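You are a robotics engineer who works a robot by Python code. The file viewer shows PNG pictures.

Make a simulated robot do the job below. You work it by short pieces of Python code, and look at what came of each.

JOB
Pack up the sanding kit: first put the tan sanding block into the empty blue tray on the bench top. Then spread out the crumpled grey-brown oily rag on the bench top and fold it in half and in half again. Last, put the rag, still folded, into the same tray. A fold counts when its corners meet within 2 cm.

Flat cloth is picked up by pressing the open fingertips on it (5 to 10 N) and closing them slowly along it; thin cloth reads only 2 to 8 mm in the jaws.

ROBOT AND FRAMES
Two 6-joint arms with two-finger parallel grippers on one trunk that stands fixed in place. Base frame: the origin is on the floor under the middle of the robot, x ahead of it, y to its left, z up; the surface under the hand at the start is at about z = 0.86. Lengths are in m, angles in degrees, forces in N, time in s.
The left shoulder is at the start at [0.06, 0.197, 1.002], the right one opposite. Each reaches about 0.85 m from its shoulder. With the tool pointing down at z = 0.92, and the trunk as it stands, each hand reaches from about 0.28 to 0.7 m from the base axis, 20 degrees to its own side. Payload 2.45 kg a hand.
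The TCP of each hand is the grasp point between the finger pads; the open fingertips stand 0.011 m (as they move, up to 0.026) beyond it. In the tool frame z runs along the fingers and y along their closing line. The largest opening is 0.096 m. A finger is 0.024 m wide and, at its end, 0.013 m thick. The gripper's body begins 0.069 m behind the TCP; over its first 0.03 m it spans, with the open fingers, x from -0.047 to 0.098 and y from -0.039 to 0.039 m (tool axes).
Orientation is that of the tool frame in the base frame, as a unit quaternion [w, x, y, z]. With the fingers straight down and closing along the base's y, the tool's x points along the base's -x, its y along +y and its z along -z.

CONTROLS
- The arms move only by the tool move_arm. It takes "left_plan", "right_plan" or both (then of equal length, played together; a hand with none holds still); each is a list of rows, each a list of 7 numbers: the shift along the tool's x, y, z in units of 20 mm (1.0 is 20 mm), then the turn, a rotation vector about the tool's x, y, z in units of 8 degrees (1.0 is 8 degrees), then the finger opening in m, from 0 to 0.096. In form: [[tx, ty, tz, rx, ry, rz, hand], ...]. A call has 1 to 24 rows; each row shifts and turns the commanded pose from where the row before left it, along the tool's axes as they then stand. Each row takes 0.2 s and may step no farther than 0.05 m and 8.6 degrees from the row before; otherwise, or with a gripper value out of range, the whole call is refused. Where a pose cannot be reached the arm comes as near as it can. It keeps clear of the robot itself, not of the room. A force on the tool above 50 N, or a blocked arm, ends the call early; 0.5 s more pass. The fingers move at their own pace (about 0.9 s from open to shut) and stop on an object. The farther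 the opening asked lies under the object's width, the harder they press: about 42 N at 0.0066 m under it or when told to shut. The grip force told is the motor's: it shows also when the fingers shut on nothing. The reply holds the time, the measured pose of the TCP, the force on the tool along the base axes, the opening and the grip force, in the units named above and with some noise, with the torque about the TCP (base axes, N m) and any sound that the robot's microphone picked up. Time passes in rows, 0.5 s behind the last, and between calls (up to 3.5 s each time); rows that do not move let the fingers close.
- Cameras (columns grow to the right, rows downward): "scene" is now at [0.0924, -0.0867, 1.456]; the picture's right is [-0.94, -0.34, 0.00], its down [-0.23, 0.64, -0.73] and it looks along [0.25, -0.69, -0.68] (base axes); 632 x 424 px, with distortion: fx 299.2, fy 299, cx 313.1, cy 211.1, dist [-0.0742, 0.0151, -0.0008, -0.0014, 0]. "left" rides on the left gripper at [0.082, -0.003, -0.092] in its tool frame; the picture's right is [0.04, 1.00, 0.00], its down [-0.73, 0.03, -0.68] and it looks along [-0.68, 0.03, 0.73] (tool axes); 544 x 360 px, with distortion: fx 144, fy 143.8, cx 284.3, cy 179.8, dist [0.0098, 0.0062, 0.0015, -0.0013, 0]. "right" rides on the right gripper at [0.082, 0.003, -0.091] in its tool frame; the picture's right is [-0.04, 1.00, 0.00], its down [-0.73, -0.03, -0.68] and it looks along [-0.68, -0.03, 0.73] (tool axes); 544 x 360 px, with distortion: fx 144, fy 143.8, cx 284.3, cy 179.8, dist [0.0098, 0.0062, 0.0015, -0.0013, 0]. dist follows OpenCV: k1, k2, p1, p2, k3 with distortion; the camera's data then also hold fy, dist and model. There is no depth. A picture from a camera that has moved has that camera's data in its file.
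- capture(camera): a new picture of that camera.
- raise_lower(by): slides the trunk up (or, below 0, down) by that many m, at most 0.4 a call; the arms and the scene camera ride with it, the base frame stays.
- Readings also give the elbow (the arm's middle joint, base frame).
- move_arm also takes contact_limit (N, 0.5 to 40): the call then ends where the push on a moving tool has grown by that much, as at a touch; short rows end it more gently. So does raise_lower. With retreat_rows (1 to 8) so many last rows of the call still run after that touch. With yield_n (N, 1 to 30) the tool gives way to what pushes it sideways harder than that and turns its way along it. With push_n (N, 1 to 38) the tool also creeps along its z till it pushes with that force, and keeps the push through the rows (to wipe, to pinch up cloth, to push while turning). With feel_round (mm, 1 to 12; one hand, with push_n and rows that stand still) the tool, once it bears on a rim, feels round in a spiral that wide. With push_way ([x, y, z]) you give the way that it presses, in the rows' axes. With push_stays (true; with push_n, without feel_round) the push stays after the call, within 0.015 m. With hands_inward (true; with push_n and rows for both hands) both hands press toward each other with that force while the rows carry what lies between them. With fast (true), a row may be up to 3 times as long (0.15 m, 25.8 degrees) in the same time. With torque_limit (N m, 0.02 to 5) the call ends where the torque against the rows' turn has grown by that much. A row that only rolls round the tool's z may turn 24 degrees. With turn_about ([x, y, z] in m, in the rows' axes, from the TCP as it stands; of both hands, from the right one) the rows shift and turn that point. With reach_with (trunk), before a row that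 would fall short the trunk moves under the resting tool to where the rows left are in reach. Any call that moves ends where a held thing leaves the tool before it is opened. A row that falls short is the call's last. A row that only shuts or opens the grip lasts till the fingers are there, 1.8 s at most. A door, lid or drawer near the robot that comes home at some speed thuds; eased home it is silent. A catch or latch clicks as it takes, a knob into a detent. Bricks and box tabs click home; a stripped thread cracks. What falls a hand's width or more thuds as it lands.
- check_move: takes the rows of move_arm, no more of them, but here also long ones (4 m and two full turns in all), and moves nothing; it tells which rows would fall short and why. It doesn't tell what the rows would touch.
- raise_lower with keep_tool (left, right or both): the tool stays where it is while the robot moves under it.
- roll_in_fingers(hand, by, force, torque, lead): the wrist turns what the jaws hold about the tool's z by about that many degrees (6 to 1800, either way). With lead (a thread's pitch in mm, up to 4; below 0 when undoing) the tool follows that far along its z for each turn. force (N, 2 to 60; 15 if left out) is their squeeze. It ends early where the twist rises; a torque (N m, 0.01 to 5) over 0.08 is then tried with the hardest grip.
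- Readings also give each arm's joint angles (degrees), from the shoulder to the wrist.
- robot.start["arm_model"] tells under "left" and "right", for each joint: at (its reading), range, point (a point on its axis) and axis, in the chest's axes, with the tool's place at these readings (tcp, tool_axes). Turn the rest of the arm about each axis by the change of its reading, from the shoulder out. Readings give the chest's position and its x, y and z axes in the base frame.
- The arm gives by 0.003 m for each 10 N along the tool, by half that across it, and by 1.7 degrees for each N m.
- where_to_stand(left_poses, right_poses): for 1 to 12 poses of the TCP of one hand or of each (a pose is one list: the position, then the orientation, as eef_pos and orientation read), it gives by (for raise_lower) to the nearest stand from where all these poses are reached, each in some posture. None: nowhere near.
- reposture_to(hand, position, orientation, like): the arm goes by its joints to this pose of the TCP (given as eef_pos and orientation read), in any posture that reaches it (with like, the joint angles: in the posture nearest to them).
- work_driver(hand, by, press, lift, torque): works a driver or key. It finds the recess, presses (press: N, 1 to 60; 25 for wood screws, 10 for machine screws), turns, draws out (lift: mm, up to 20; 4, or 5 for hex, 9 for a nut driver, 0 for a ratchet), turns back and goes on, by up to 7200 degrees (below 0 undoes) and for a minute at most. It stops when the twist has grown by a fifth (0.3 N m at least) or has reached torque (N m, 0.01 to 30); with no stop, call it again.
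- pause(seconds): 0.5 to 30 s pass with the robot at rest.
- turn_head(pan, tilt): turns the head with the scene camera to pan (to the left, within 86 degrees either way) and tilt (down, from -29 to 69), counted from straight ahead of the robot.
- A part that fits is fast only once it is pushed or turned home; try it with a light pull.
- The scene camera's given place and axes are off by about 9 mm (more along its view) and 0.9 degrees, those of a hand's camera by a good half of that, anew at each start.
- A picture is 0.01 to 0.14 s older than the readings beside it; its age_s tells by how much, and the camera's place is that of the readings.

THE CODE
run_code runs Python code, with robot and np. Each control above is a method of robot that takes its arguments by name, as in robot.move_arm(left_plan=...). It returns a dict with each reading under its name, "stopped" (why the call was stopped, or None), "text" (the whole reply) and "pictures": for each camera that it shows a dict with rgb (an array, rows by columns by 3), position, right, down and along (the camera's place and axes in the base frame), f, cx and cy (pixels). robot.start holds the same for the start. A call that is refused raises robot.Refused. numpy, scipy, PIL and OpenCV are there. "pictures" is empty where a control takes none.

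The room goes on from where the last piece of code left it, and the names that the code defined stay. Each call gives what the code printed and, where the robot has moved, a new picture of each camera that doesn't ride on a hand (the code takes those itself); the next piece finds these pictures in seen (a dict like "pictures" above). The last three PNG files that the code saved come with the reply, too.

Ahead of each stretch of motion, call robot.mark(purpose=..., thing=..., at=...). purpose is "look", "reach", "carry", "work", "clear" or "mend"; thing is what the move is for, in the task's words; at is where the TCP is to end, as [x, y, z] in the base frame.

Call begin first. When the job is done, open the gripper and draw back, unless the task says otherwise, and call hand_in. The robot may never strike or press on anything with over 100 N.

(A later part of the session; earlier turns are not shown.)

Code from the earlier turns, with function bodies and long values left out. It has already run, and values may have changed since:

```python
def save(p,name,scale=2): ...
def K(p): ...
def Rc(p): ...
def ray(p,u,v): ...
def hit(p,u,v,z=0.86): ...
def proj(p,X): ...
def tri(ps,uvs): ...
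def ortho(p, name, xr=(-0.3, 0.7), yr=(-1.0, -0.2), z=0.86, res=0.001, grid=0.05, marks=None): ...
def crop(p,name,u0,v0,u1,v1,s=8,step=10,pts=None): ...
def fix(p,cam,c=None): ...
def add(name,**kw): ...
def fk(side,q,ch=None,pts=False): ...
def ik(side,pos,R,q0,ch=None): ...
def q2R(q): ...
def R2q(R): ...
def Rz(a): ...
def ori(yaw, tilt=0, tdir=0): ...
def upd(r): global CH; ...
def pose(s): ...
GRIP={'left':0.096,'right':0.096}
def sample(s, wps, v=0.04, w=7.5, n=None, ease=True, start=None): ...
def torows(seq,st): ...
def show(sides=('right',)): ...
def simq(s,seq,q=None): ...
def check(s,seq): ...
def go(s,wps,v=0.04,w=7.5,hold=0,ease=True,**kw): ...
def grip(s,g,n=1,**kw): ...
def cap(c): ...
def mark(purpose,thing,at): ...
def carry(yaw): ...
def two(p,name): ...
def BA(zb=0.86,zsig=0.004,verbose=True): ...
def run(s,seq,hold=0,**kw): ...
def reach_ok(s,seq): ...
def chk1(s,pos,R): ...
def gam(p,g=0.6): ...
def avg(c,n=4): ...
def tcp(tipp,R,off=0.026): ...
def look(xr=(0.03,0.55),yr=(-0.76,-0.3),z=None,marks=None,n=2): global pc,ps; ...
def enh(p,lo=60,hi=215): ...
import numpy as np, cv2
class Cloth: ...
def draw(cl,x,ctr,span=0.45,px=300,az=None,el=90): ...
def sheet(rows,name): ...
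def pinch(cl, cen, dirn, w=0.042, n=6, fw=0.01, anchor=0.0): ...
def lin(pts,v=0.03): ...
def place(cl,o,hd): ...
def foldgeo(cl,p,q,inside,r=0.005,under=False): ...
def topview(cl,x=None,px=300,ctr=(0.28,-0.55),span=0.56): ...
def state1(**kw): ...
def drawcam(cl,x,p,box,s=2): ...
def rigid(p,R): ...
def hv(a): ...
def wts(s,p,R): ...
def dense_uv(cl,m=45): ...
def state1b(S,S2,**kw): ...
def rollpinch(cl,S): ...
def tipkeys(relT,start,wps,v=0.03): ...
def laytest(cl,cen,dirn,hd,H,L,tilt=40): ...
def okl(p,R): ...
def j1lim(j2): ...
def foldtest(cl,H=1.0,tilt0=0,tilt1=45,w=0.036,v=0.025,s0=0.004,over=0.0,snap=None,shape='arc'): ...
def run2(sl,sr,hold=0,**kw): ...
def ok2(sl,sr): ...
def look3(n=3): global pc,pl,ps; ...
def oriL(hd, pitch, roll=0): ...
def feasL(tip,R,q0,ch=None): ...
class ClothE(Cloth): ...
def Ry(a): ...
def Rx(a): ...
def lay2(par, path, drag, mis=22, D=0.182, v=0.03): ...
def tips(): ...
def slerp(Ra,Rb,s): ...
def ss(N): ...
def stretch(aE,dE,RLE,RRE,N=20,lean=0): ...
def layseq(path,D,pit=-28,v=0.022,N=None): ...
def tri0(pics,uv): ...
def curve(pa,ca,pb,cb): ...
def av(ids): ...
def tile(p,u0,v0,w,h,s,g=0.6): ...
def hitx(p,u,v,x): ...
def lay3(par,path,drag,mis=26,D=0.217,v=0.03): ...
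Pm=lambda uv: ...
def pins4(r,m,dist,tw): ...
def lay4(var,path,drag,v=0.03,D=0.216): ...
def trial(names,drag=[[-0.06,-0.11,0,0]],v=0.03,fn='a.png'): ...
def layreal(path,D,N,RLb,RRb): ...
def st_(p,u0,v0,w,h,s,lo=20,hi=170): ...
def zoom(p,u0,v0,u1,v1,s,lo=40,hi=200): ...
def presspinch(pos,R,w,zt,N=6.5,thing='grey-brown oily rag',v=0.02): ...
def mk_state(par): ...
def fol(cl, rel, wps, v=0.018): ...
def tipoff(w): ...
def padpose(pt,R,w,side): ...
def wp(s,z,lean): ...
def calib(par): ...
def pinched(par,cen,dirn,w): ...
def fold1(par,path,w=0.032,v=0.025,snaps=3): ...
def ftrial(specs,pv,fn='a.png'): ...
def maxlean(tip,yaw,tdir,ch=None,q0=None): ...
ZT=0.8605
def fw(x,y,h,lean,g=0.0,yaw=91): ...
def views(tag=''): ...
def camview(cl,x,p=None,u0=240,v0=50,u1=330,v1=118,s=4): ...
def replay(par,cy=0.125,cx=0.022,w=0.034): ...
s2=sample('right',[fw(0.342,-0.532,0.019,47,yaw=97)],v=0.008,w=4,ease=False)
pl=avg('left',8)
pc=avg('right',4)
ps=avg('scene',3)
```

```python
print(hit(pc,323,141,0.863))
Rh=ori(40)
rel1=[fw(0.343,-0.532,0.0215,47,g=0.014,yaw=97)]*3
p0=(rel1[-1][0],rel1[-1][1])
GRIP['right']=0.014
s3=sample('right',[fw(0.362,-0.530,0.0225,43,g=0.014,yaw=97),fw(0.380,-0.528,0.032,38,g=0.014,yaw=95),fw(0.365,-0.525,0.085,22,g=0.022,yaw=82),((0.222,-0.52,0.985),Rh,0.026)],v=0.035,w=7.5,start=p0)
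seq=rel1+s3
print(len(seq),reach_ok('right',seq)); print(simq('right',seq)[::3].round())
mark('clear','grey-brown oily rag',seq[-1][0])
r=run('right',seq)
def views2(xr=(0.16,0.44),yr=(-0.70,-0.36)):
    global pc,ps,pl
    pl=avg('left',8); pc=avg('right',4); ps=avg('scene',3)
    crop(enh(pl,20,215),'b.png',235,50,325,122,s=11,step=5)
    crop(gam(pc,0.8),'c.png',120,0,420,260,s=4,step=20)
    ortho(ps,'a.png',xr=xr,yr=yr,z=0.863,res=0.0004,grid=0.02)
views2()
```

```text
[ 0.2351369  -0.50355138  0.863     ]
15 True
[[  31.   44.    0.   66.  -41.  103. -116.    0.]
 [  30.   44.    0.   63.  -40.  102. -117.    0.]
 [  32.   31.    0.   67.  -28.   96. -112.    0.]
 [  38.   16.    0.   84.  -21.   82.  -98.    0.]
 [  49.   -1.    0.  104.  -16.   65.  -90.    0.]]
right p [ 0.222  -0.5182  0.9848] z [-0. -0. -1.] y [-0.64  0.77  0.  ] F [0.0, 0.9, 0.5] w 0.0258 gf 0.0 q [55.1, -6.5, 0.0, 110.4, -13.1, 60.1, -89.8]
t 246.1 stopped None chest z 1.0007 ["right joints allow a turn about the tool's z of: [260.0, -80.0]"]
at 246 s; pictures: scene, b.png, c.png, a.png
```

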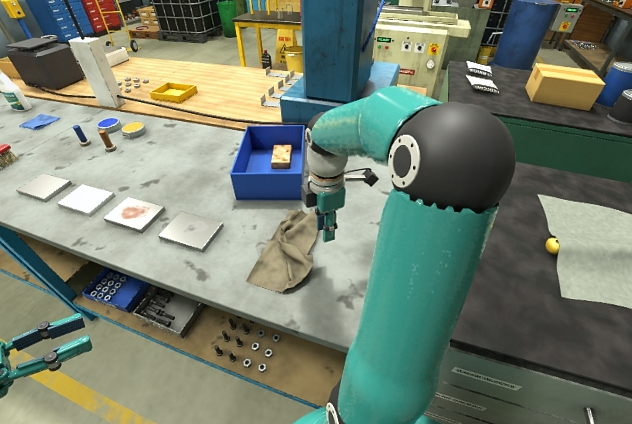

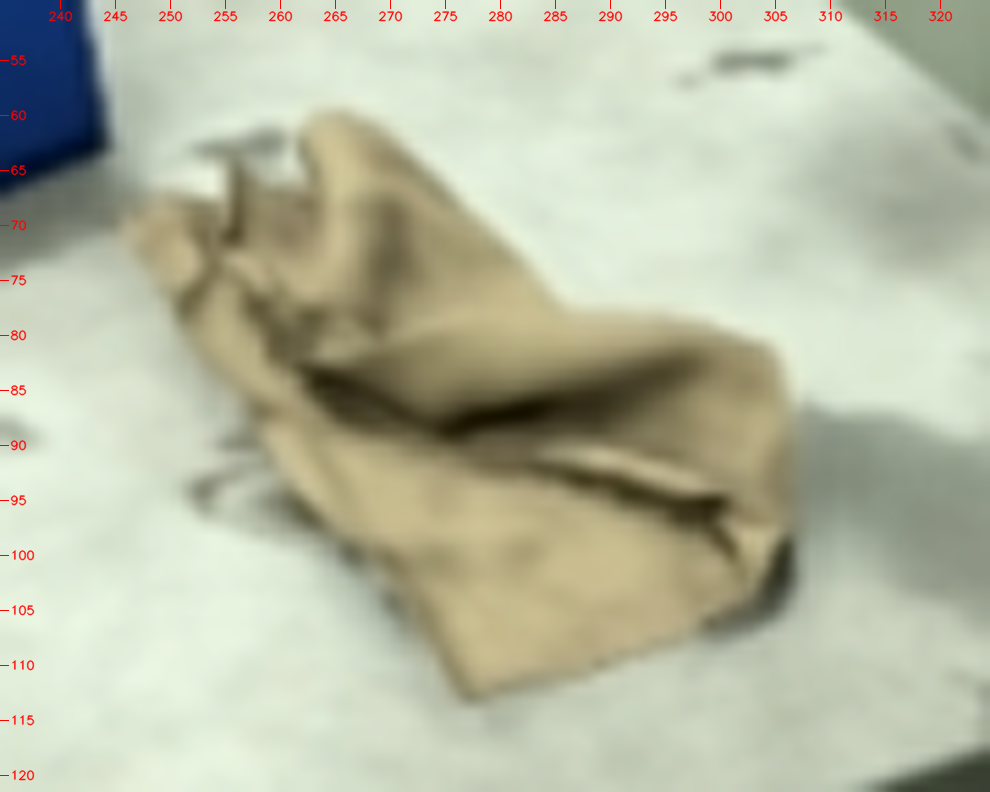

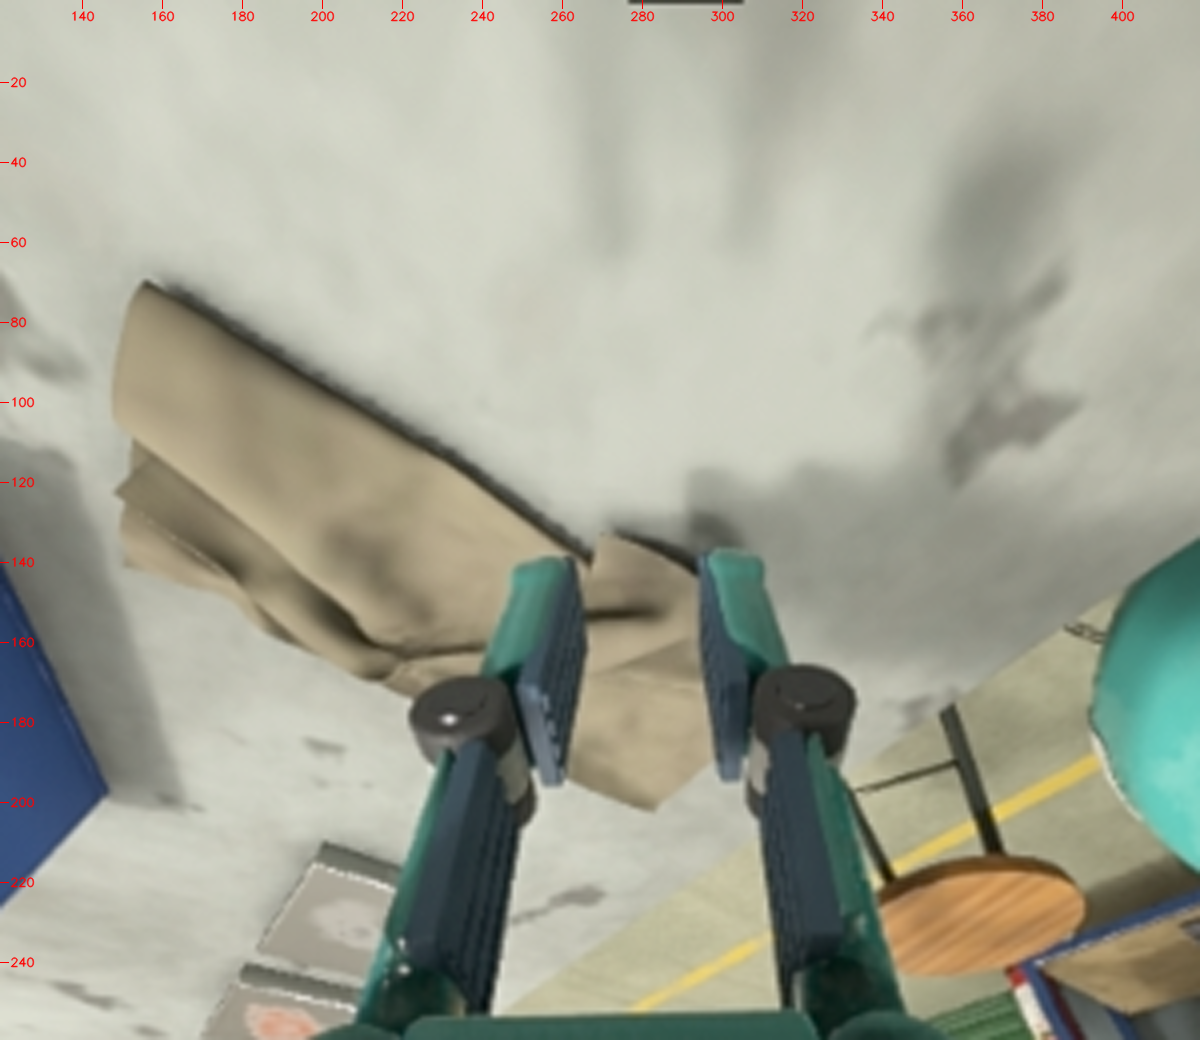

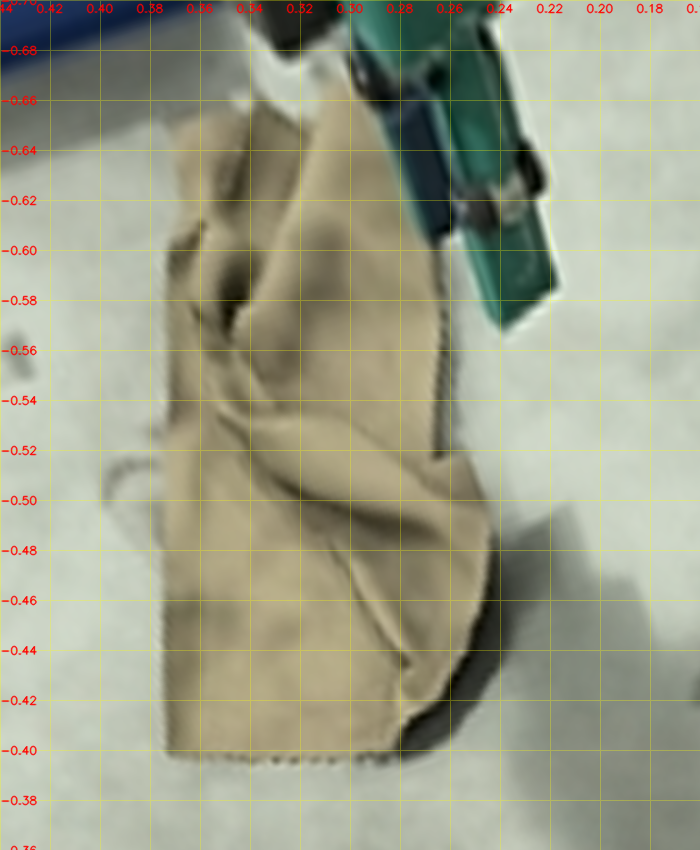

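```python
ps=avg('scene',10); pc=avg('right',8)
crop(enh(ps,40,200),'a.png',240,200,330,300,s=10,step=5)
crop(enh(pc,20,200),'c.png',140,60,310,210,s=7,step=10)
```

```text
at 246 s; pictures: a.png, c.png
```

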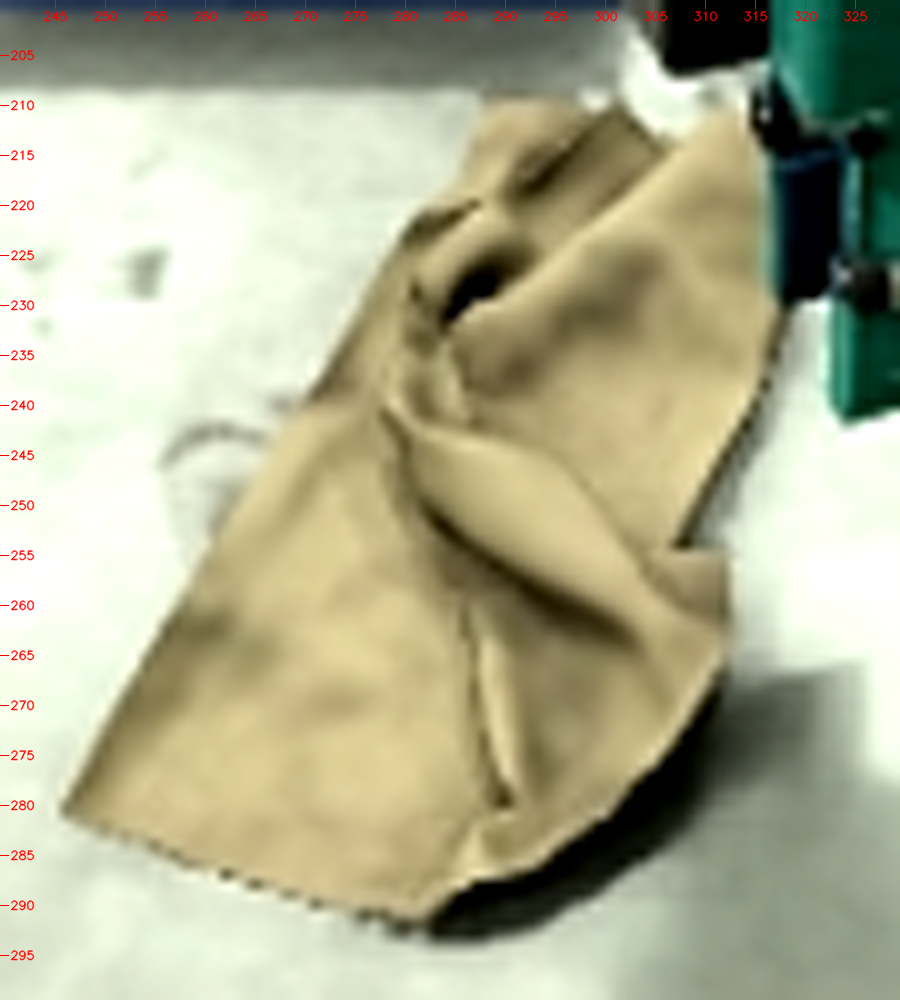

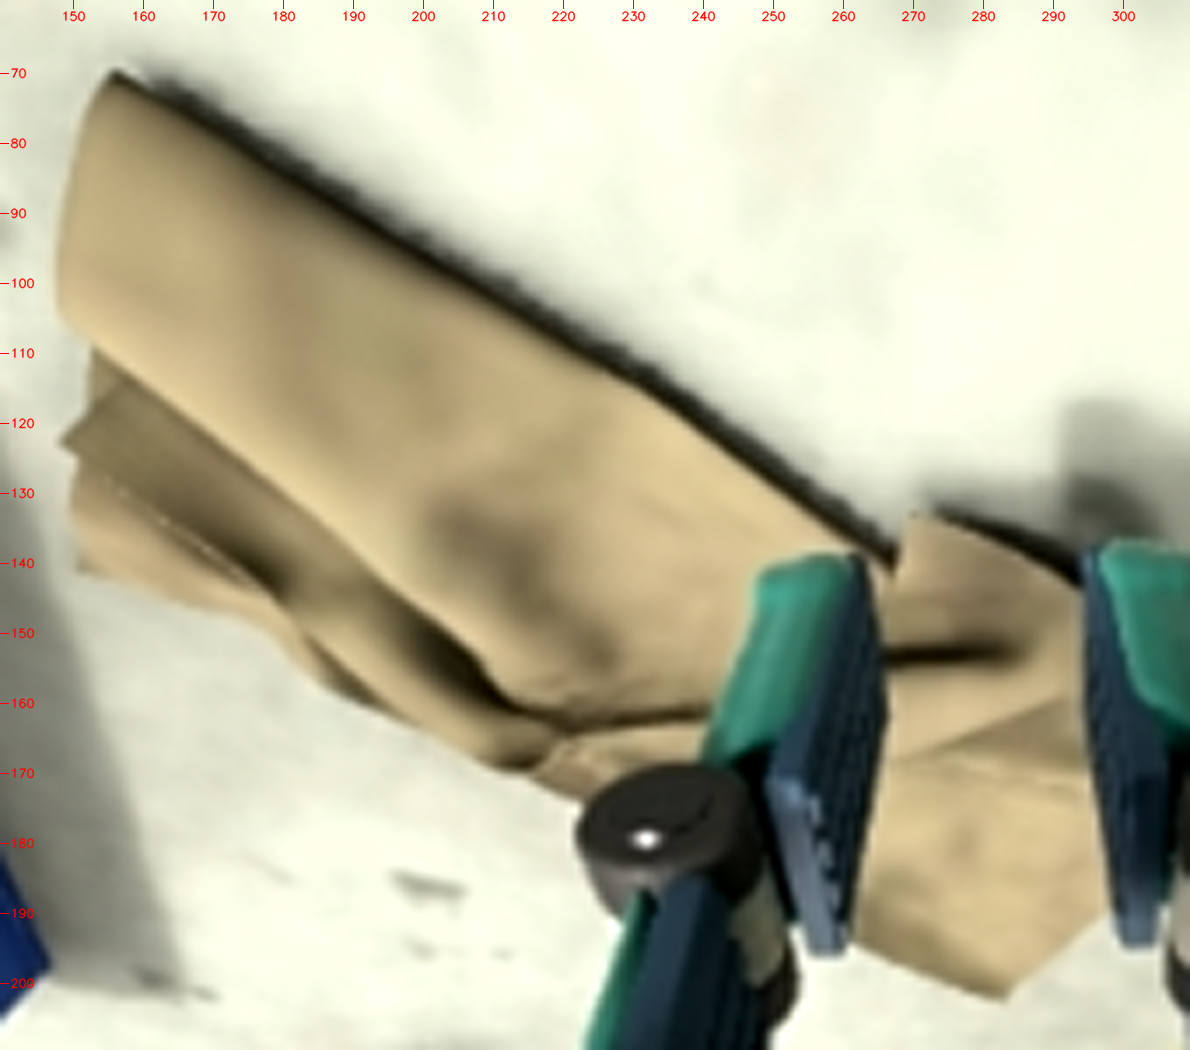

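```python
for nm,a,b in [('D',(312.3,254.6),(270,132.8)),('A',(301.5,210),(148,122.6)),('B',(287.7,209.6),(150.4,141)),('C',(245.6,280.7),(283,202.3)),('cross',(307,254.5),(267.5,141))]:
    X,e=tri0([ps,pc],[a,b]); print(nm,X.round(4),round(e,4))
print(tri0([ps,pc,pl],[(301.5,210),(148,122.6),(256,64)]))
print(tri0([ps,pl],[(312.6,262),(304,80.5)]))
print(tri0([ps,pl],[(277.5,240.5),(262,82.5)]))
print([hit(pc,*uv,0.865).round(3) for uv in [(156,70),(200,96),(232,116),(266,139)]])
```

```text
D [ 0.2522 -0.5166  0.8672] 0.0003
A [ 0.3319 -0.6499  0.8753] 0.0016
B [ 0.3748 -0.6512  0.8618] 0.001
C [ 0.3741 -0.3996  0.8609] 0.0001
cross [ 0.2648 -0.5125  0.8677] 0.0
(array([ 0.32982479, -0.6477589 ,  0.8793074 ]), np.float64(0.0025575366298899705))
(array([ 0.23811563, -0.47927805,  0.88886536]), np.float64(0.0015190925236634825))
(array([ 0.35363321, -0.53160069,  0.87473298]), np.float64(0.006603121603677312))
[array([ 0.269, -0.655,  0.865]), array([ 0.266, -0.611,  0.865]), array([ 0.264, -0.57 ,  0.865]), array([ 0.265, -0.515,  0.865])]
at 246 s; pictures: none, as the robot has not moved
```

```python
Rg=ori(7); wg=0.030
mark('reach','grey-brown oily rag',[0.248,-0.5005,0.888])
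r=go('right',[((0.244,-0.503,0.945),ori(12),wg),((0.248,-0.5005,0.919),Rg,wg)],v=0.03)
pc=avg('right',4)
p,R=pose('right')
def foot(p,R,w,z):
    out=[]
    for s in (1,-1):
        for a,b in [(0,-0.012),(0,0.012),(0.013,0.012),(0.013,-0.012)]:
            X=p+R[:,1]*s*(w/2+a)+R[:,0]*b; X[2]=z; out.append(X)
    return np.array(out)
crop(gam(pc,0.8),'c.png',200,40,360,200,s=6,step=10,pts=proj(pc,foot(p,R,wg,0.864)))
pl=avg('left',4); crop(enh(pl,20,215),'b.png',235,50,325,122,s=11,step=5)
```

```text
right p [ 0.2463 -0.5017  0.9174] z [ 0.  0. -1.] y [-0.13  0.99  0.  ] F [0.7, -0.4, -0.4] w 0.0304 gf 0.2 q [52.1, -0.4, 0.0, 117.8, -16.2, 47.8, -50.1]
t 247.9 stopped None chest z 1.0007 ["right joints allow a turn about the tool's z of: [220.0, -120.0]"]
at 248 s; pictures: scene, c.png, b.png
```

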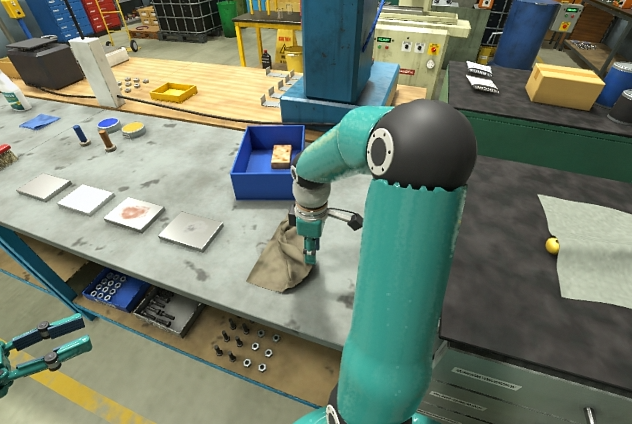

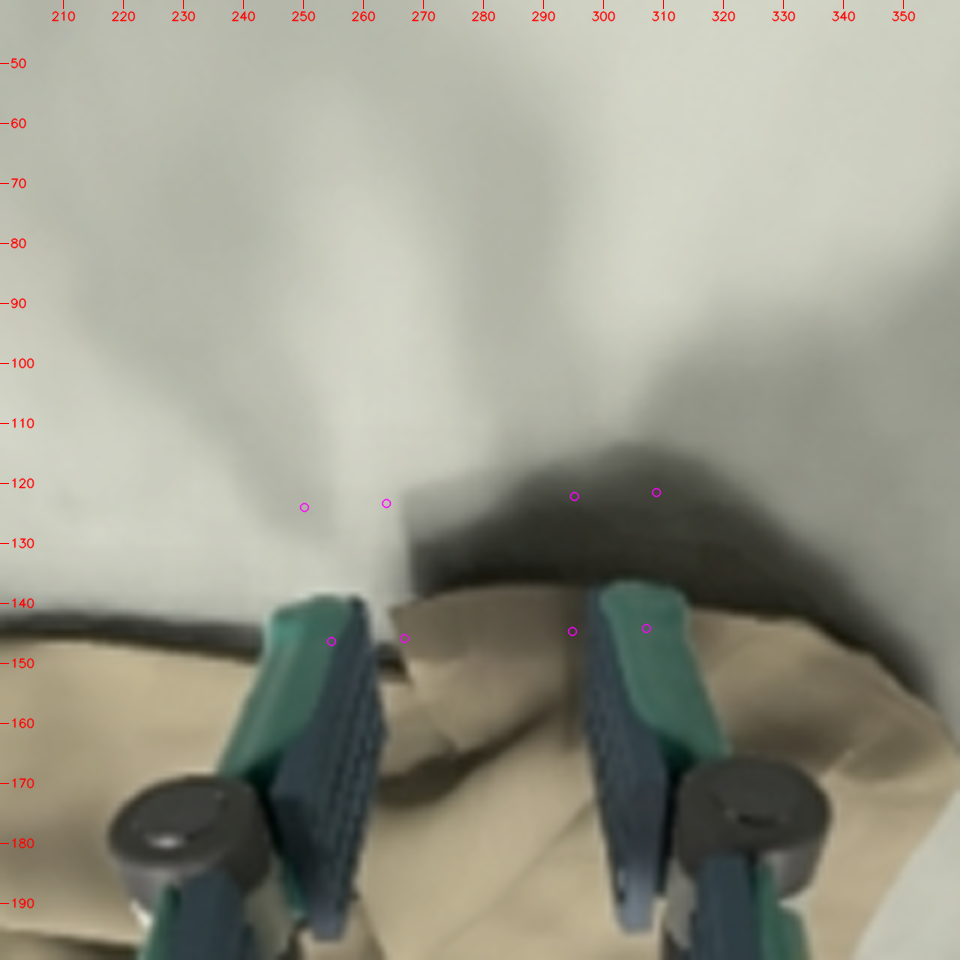

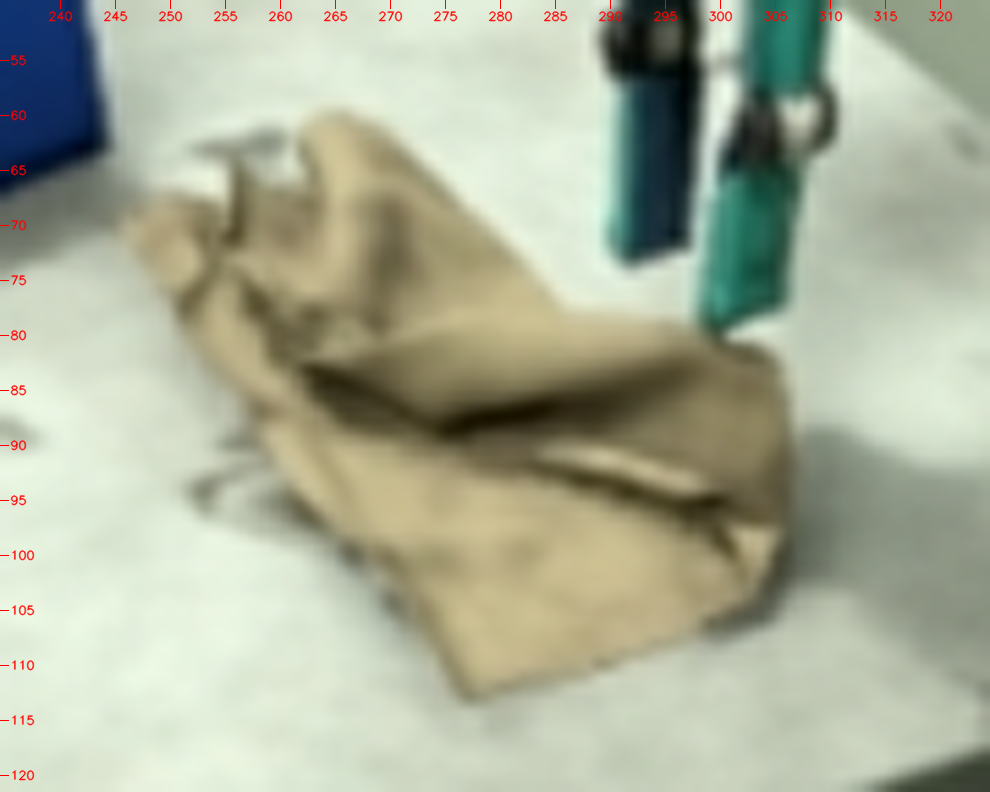

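```python
r=go('right',[((0.249,-0.4995,0.8905),Rg,wg)],v=0.012)
r=upd(robot.move_arm(right_plan=[[0,0,0,0,0,0,wg]]*4,push_n=6.5)); show()
pc=avg('right',4); p,R=pose('right')
crop(gam(pc,0.7),'c.png',200,60,360,220,s=6,step=10)
pl=avg('left',4); crop(enh(pl,20,215),'b.png',235,50,325,122,s=11,step=5)
ps=avg('scene',4); crop(enh(ps,20,220),'a.png',240,200,330,300,s=9,step=5)
```

```text
right p [ 0.2502 -0.5004  0.8919] z [ 0. -0. -1.] y [-0.12  0.99 -0.  ] F [-0.3, 0.1, 0.2] w 0.0304 gf 0.0 q [52.4, 2.4, 0.0, 120.1, -17.9, 42.4, -47.7]
t 249.0 stopped None chest z 1.0007 ["right joints allow a turn about the tool's z of: [220.0, -120.0]"]
right p [ 0.2496 -0.5007  0.887 ] z [ 0.01 -0.   -1.  ] y [-0.12  0.99 -0.  ] F [0.7, 1.2, 7.0] w 0.0304 gf 0.3 q [52.7, 3.0, 0.0, 120.3, -18.0, 41.5, -47.8]
t 250.0 stopped None chest z 1.0009 ["right joints allow a turn about the tool's z of: [220.0, -120.0]"]
at 250 s; pictures: scene, c.png, b.png, a.png
```

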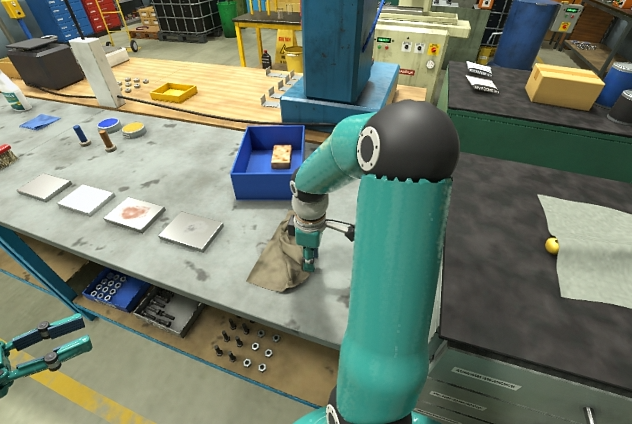

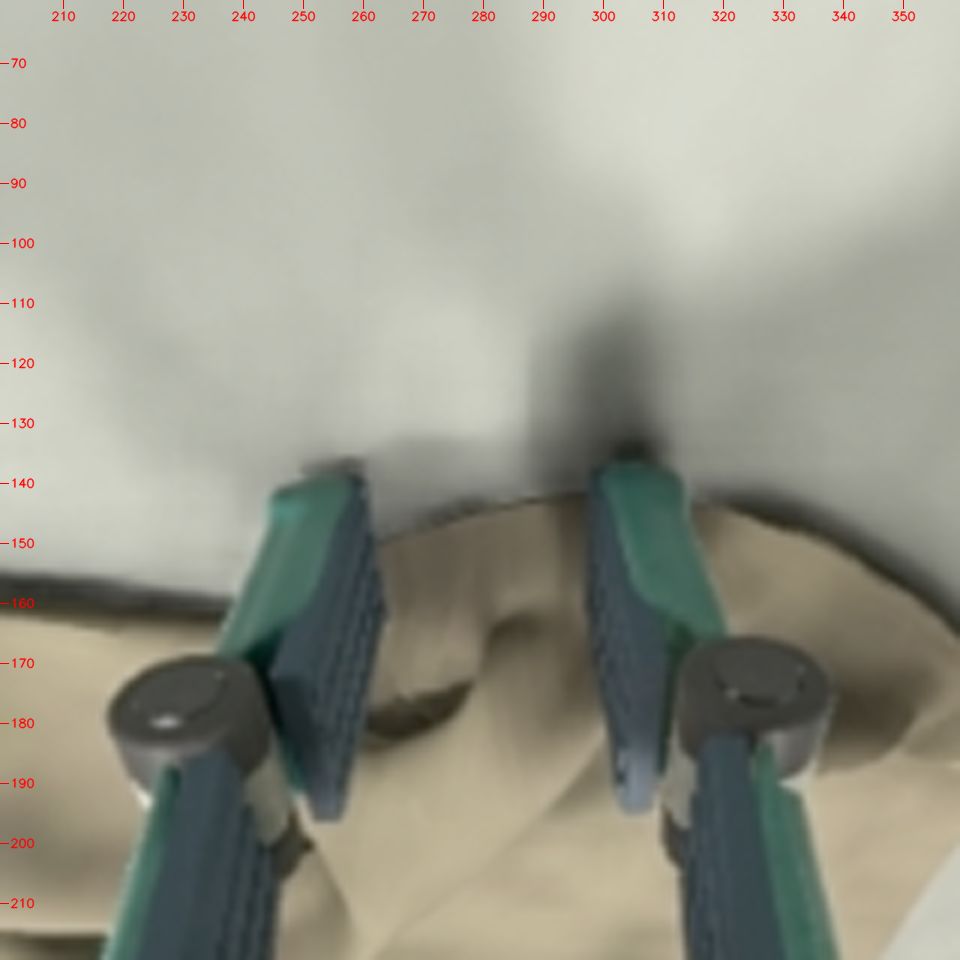

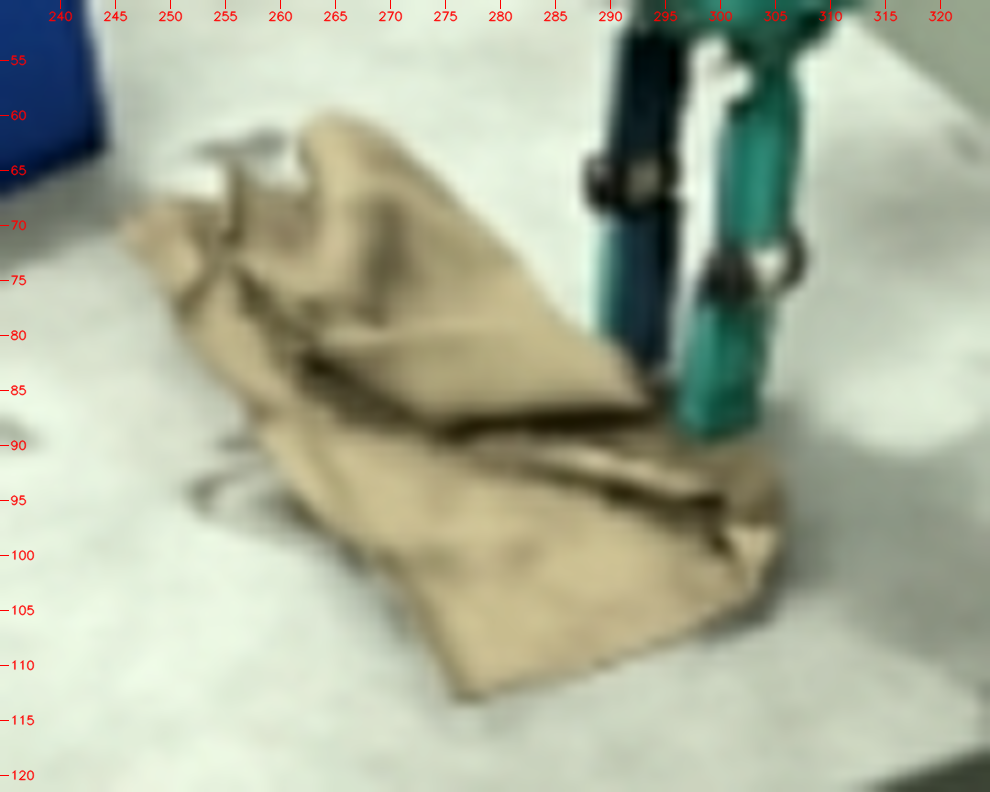

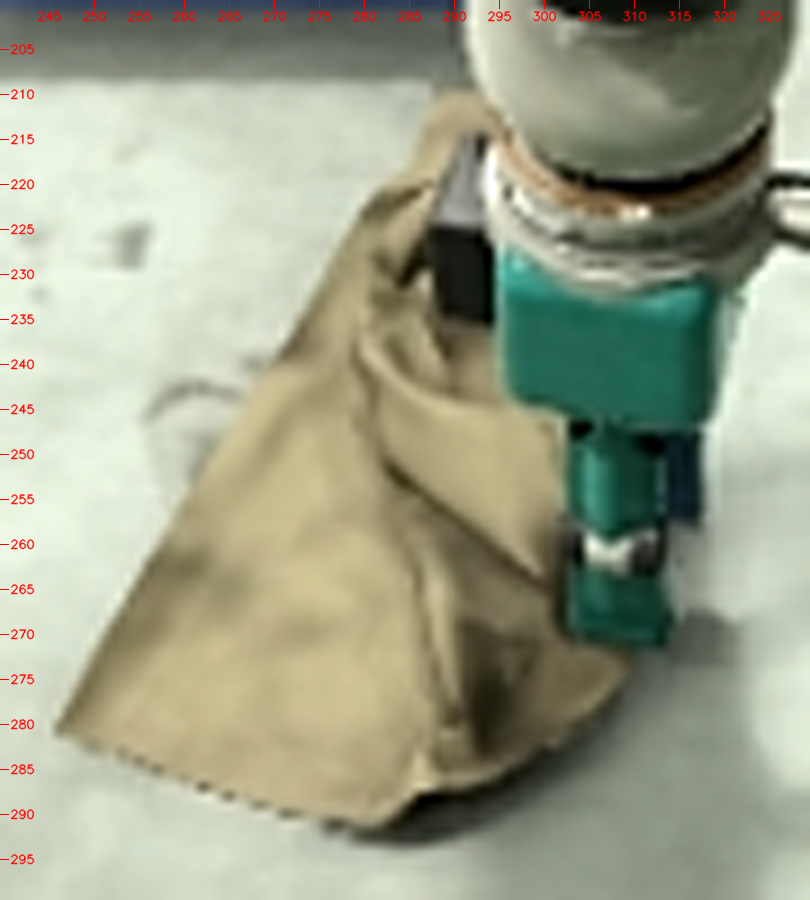

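```python
r=upd(robot.move_arm(right_plan=[[0,0,0,0,0,0,wg*0.5],[0,0,0,0,0,0,0.0]],push_n=6.5)); GRIP['right']=0.0; show()
pc=avg('right',4); p,R=pose('right')
crop(gam(pc,0.7),'c.png',200,60,360,220,s=6,step=10)
pl=avg('left',4); crop(enh(pl,20,215),'b.png',235,50,325,122,s=11,step=5)
ps=avg('scene',4); crop(enh(ps,20,220),'a.png',240,200,330,300,s=9,step=5)
```

```text
right p [ 0.2499 -0.5008  0.8866] z [ 0.  0. -1.] y [-0.12  0.99  0.  ] F [0.6, 0.7, 6.9] w 0.0065 gf 13.0 q [52.6, 3.3, 0.0, 120.0, -18.1, 41.9, -47.5]
t 260.2 stopped None chest z 1.0007 ["right joints allow a turn about the tool's z of: [220.0, -120.0]"]
at 260 s; pictures: scene, c.png, b.png, a.png
```

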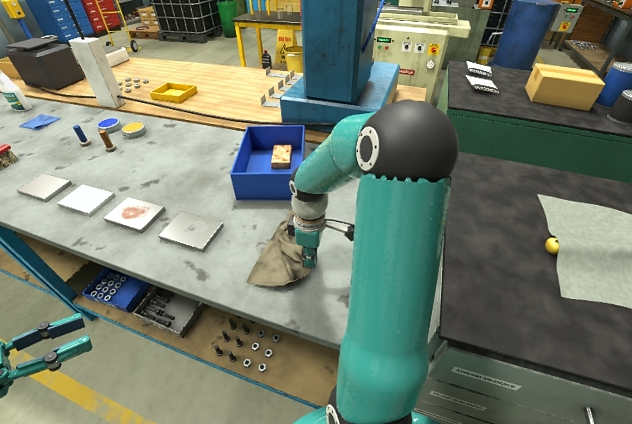

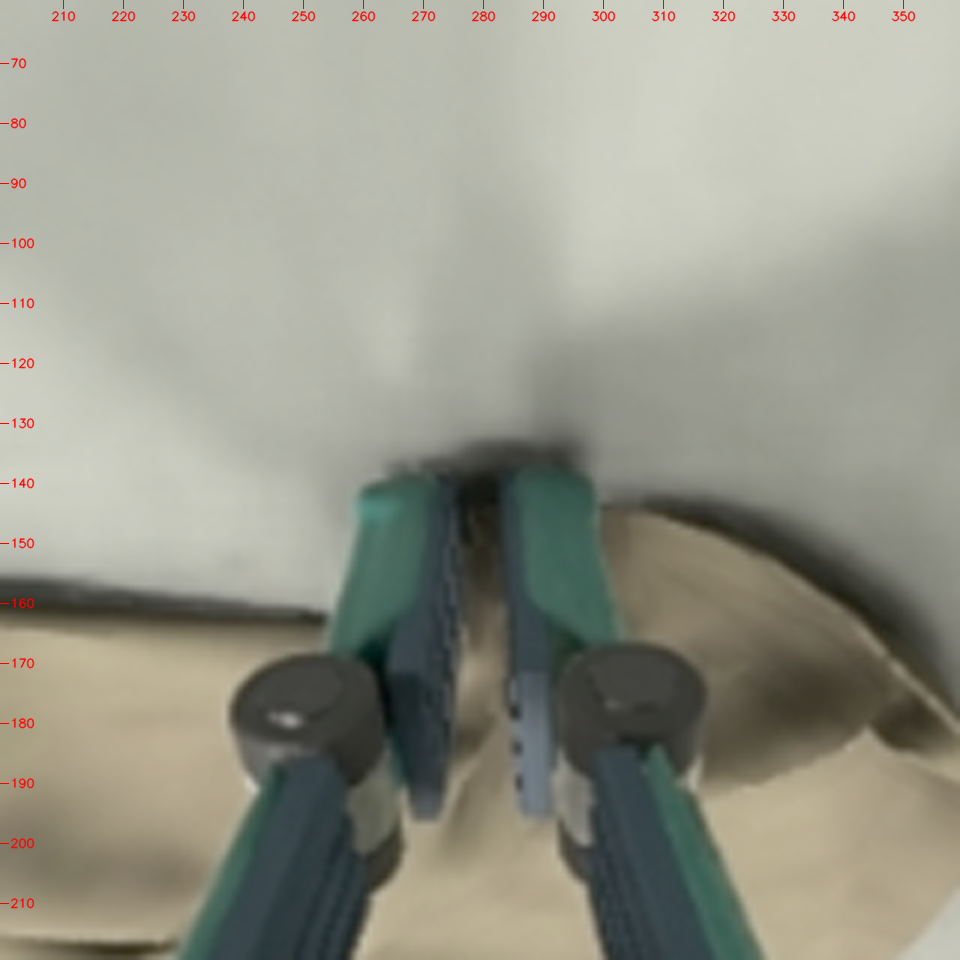

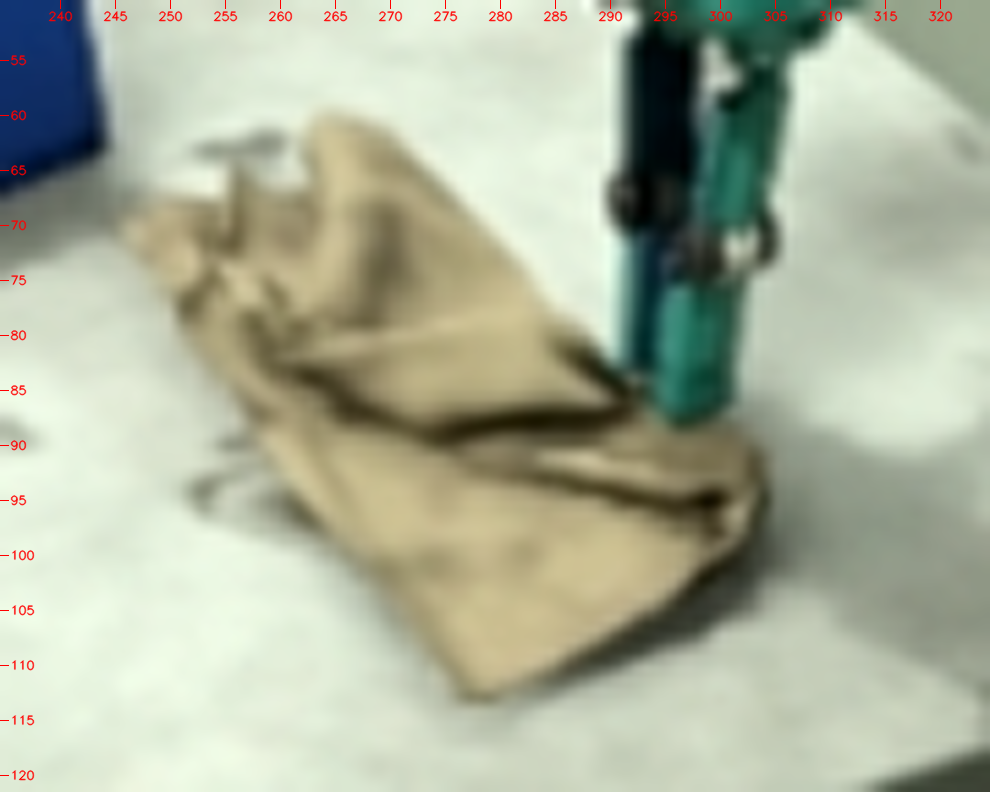

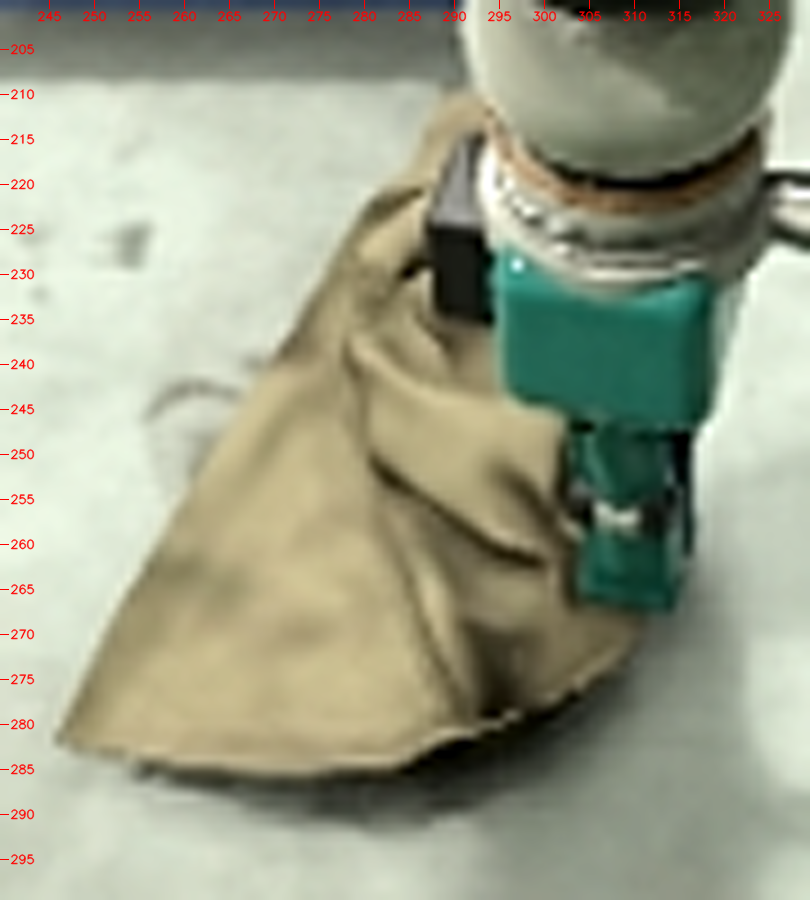

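```python
G=np.array([0.365,-0.533])
def cw(th,r,h,yaw,lean,g=0.0):
    R=ori(yaw,lean,yaw-90); return (tcp(np.r_[G+r*hv(th)[:2],ZT+h],R),R,g)
wps=[cw(160,0.117,0.018,3,10),cw(148,0.114,0.034,-15,27),cw(128,0.116,0.036,-45,44),cw(110,0.121,0.028,-72,50),cw(99,0.125,0.019,-88,48)]
seq=sample('right',wps,v=0.018,w=6.5)
print(len(seq),reach_ok('right',seq)); print(simq('right',seq)[::2].round())
mark('work','grey-brown oily rag',seq[-1][0])
r=run('right',seq[:5])
def views3():
    global pc,ps,pl
    pc=avg('right',4); crop(gam(pc,0.7),'c.png',160,20,400,250,s=4,step=10)
    pl=avg('left',6); crop(enh(pl,20,215),'b.png',235,50,325,122,s=11,step=5)
    ps=avg('scene',4); crop(enh(ps,20,220),'a.png',230,200,335,300,s=9,step=5)
views3()
```

```text
19 True
[[ 51.   1.   0. 123. -23.  40. -41.   0.]
 [ 41.  -3.   0. 130. -44.  38.  -8.   0.]
 [ 31.  -2.   0. 133. -59.  46.  22.   0.]
 [ 22.   4.   0. 132. -63.  57.  43.   0.]
 [ 17.  12.   0. 127. -60.  69.  56.   0.]
 [ 15.  20.   0. 119. -56.  78.  66.   0.]
 [ 15.  27.   0. 109. -49.  86.  71.   0.]
 [ 17.  34.   0.  97. -42.  94.  76.   0.]
 [ 19.  38.   0.  87. -34.  99.  80.   0.]
 [ 21.  40.   0.  82. -31. 100.  83.   0.]]
right p [ 0.2675 -0.4667  0.9143] z [-0.08 -0.39 -0.92] y [ 0.17  0.9  -0.4 ] F [0.6, 0.3, 0.2] w 0.0065 gf 13.3 q [30.7, -2.3, 0.0, 133.6, -59.9, 46.2, 23.4]
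t 261.7 stopped None chest z 1.0007 ["right joints allow a turn about the tool's z of: [150.0, -190.0]"]
at 262 s; pictures: scene, c.png, b.png, a.png
```

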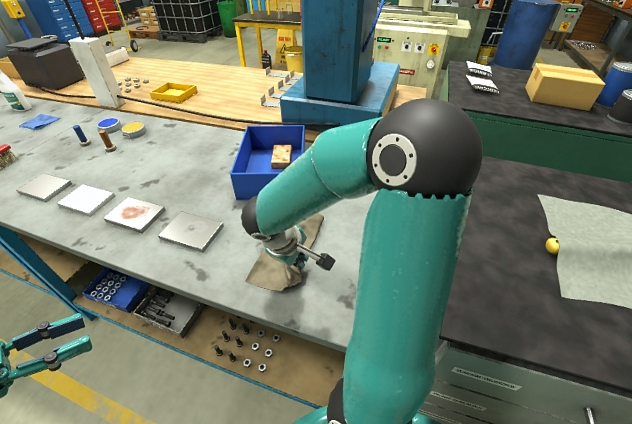

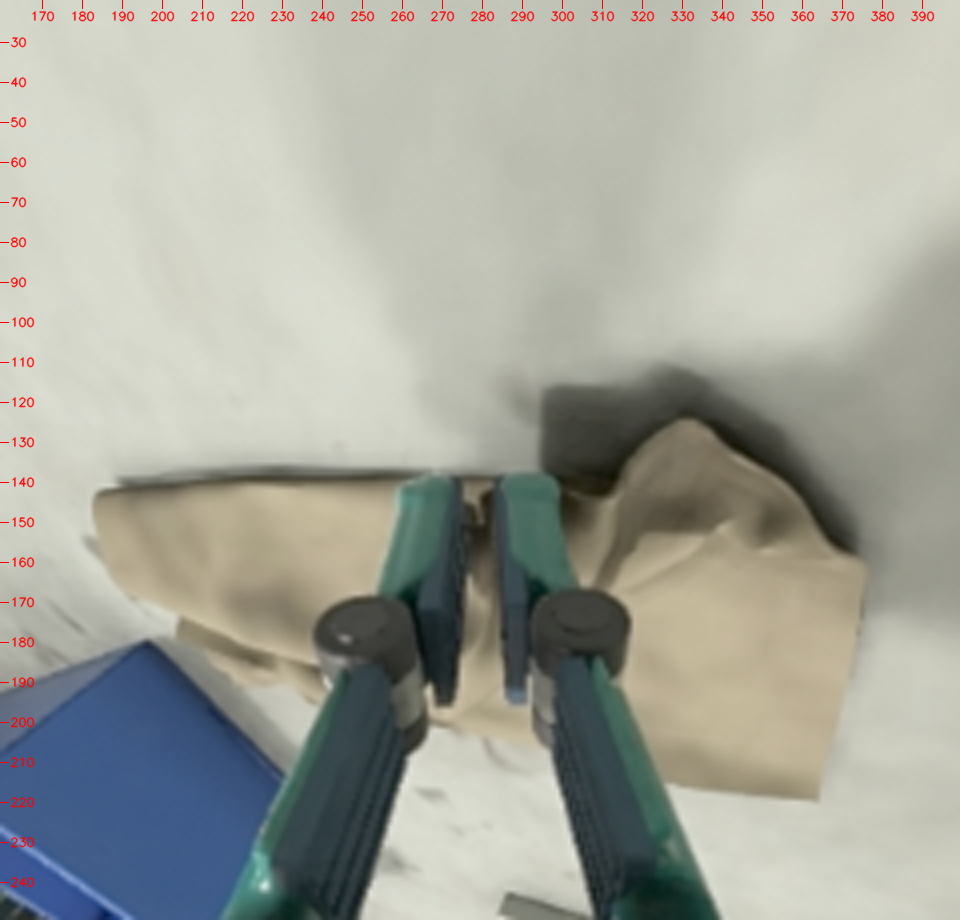

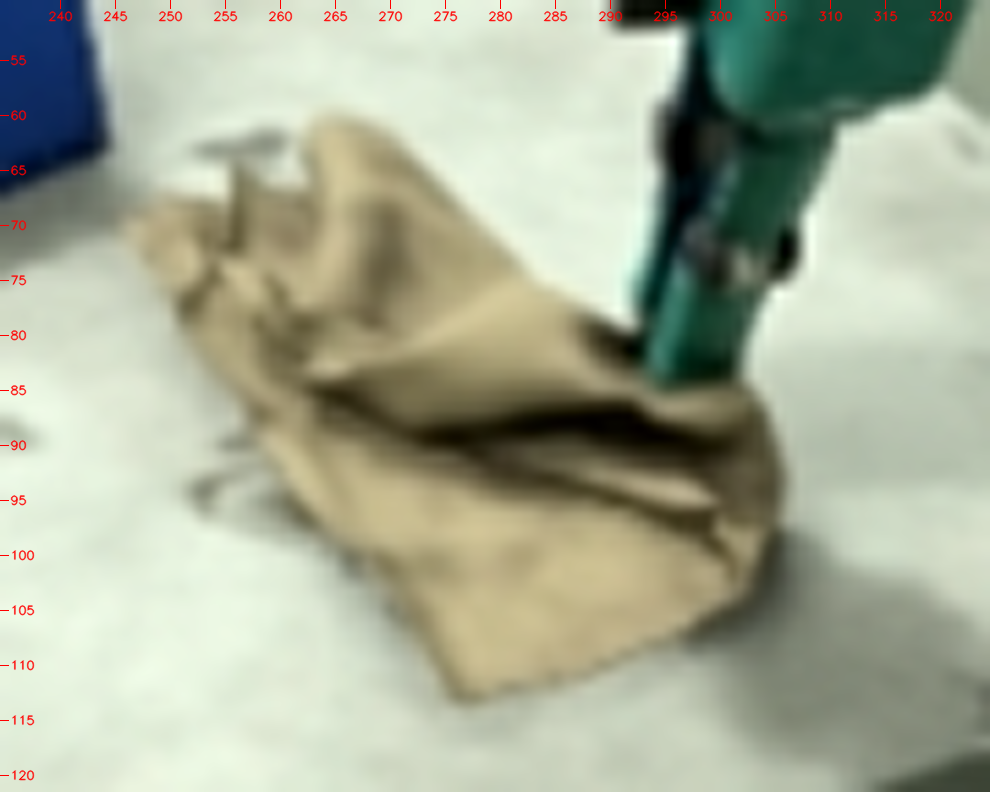

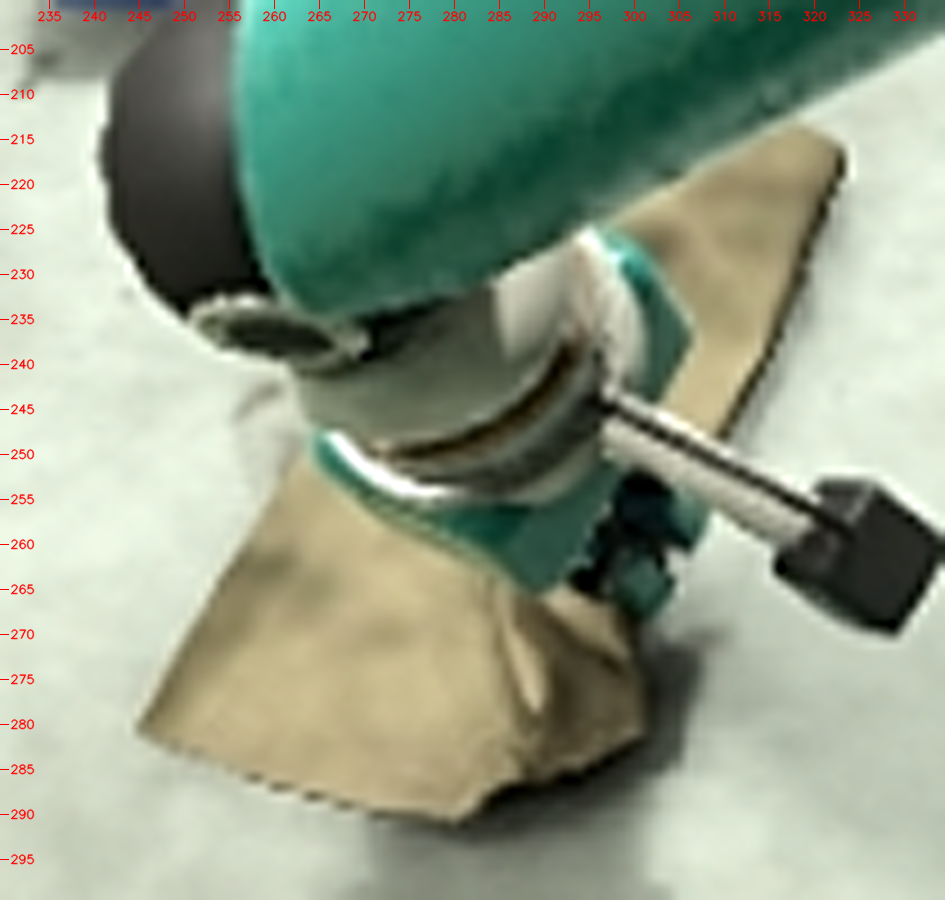

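```python
def cp(x,y,h,yaw,lean,g=0.0):
    R=ori(yaw,lean,yaw-90); return (tcp([x,y,ZT+h],R),R,g)
wps=[cp(0.280,-0.464,0.047,-28,34),cp(0.300,-0.449,0.054,-48,44),cp(0.327,-0.427,0.043,-72,50),cp(0.345,-0.411,0.020,-88,48)]
seq=sample('right',wps,v=0.018,w=6.5)
print(len(seq),reach_ok('right',seq)); print(simq('right',seq)[::2].round())
mark('work','grey-brown oily rag',seq[-1][0])
r=run('right',seq[:8]); print(pose('right')[0]+pose('right')[1][:,2]*0.026)
views3()
```

```text
15 True
[[ 28.  -1.   0. 133. -61.  49.  29.   0.]
 [ 21.   4.   0. 130. -62.  61.  45.   0.]
 [ 17.  11.   0. 124. -58.  72.  56.   0.]
 [ 15.  19.   0. 115. -54.  81.  63.   0.]
 [ 15.  26.   0. 105. -48.  90.  69.   0.]
 [ 17.  33.   0.  94. -41.  97.  74.   0.]
 [ 20.  38.   0.  86. -34. 100.  79.   0.]
 [ 21.  40.   0.  83. -31. 100.  83.   0.]]
right p [ 0.3191 -0.4329  0.9336] z [-0.56 -0.43 -0.71] y [ 0.55  0.44 -0.71] F [0.3, 0.5, 0.2] w 0.0065 gf 12.8 q [15.0, 22.1, 0.0, 109.8, -50.6, 86.2, 65.5]
t 263.9 stopped None chest z 1.0007 ["right joints allow a turn about the tool's z of: [100.0, -230.0]"]
[ 0.30451012 -0.44415011  0.91525414]
at 264 s; pictures: scene, c.png, b.png, a.png
```

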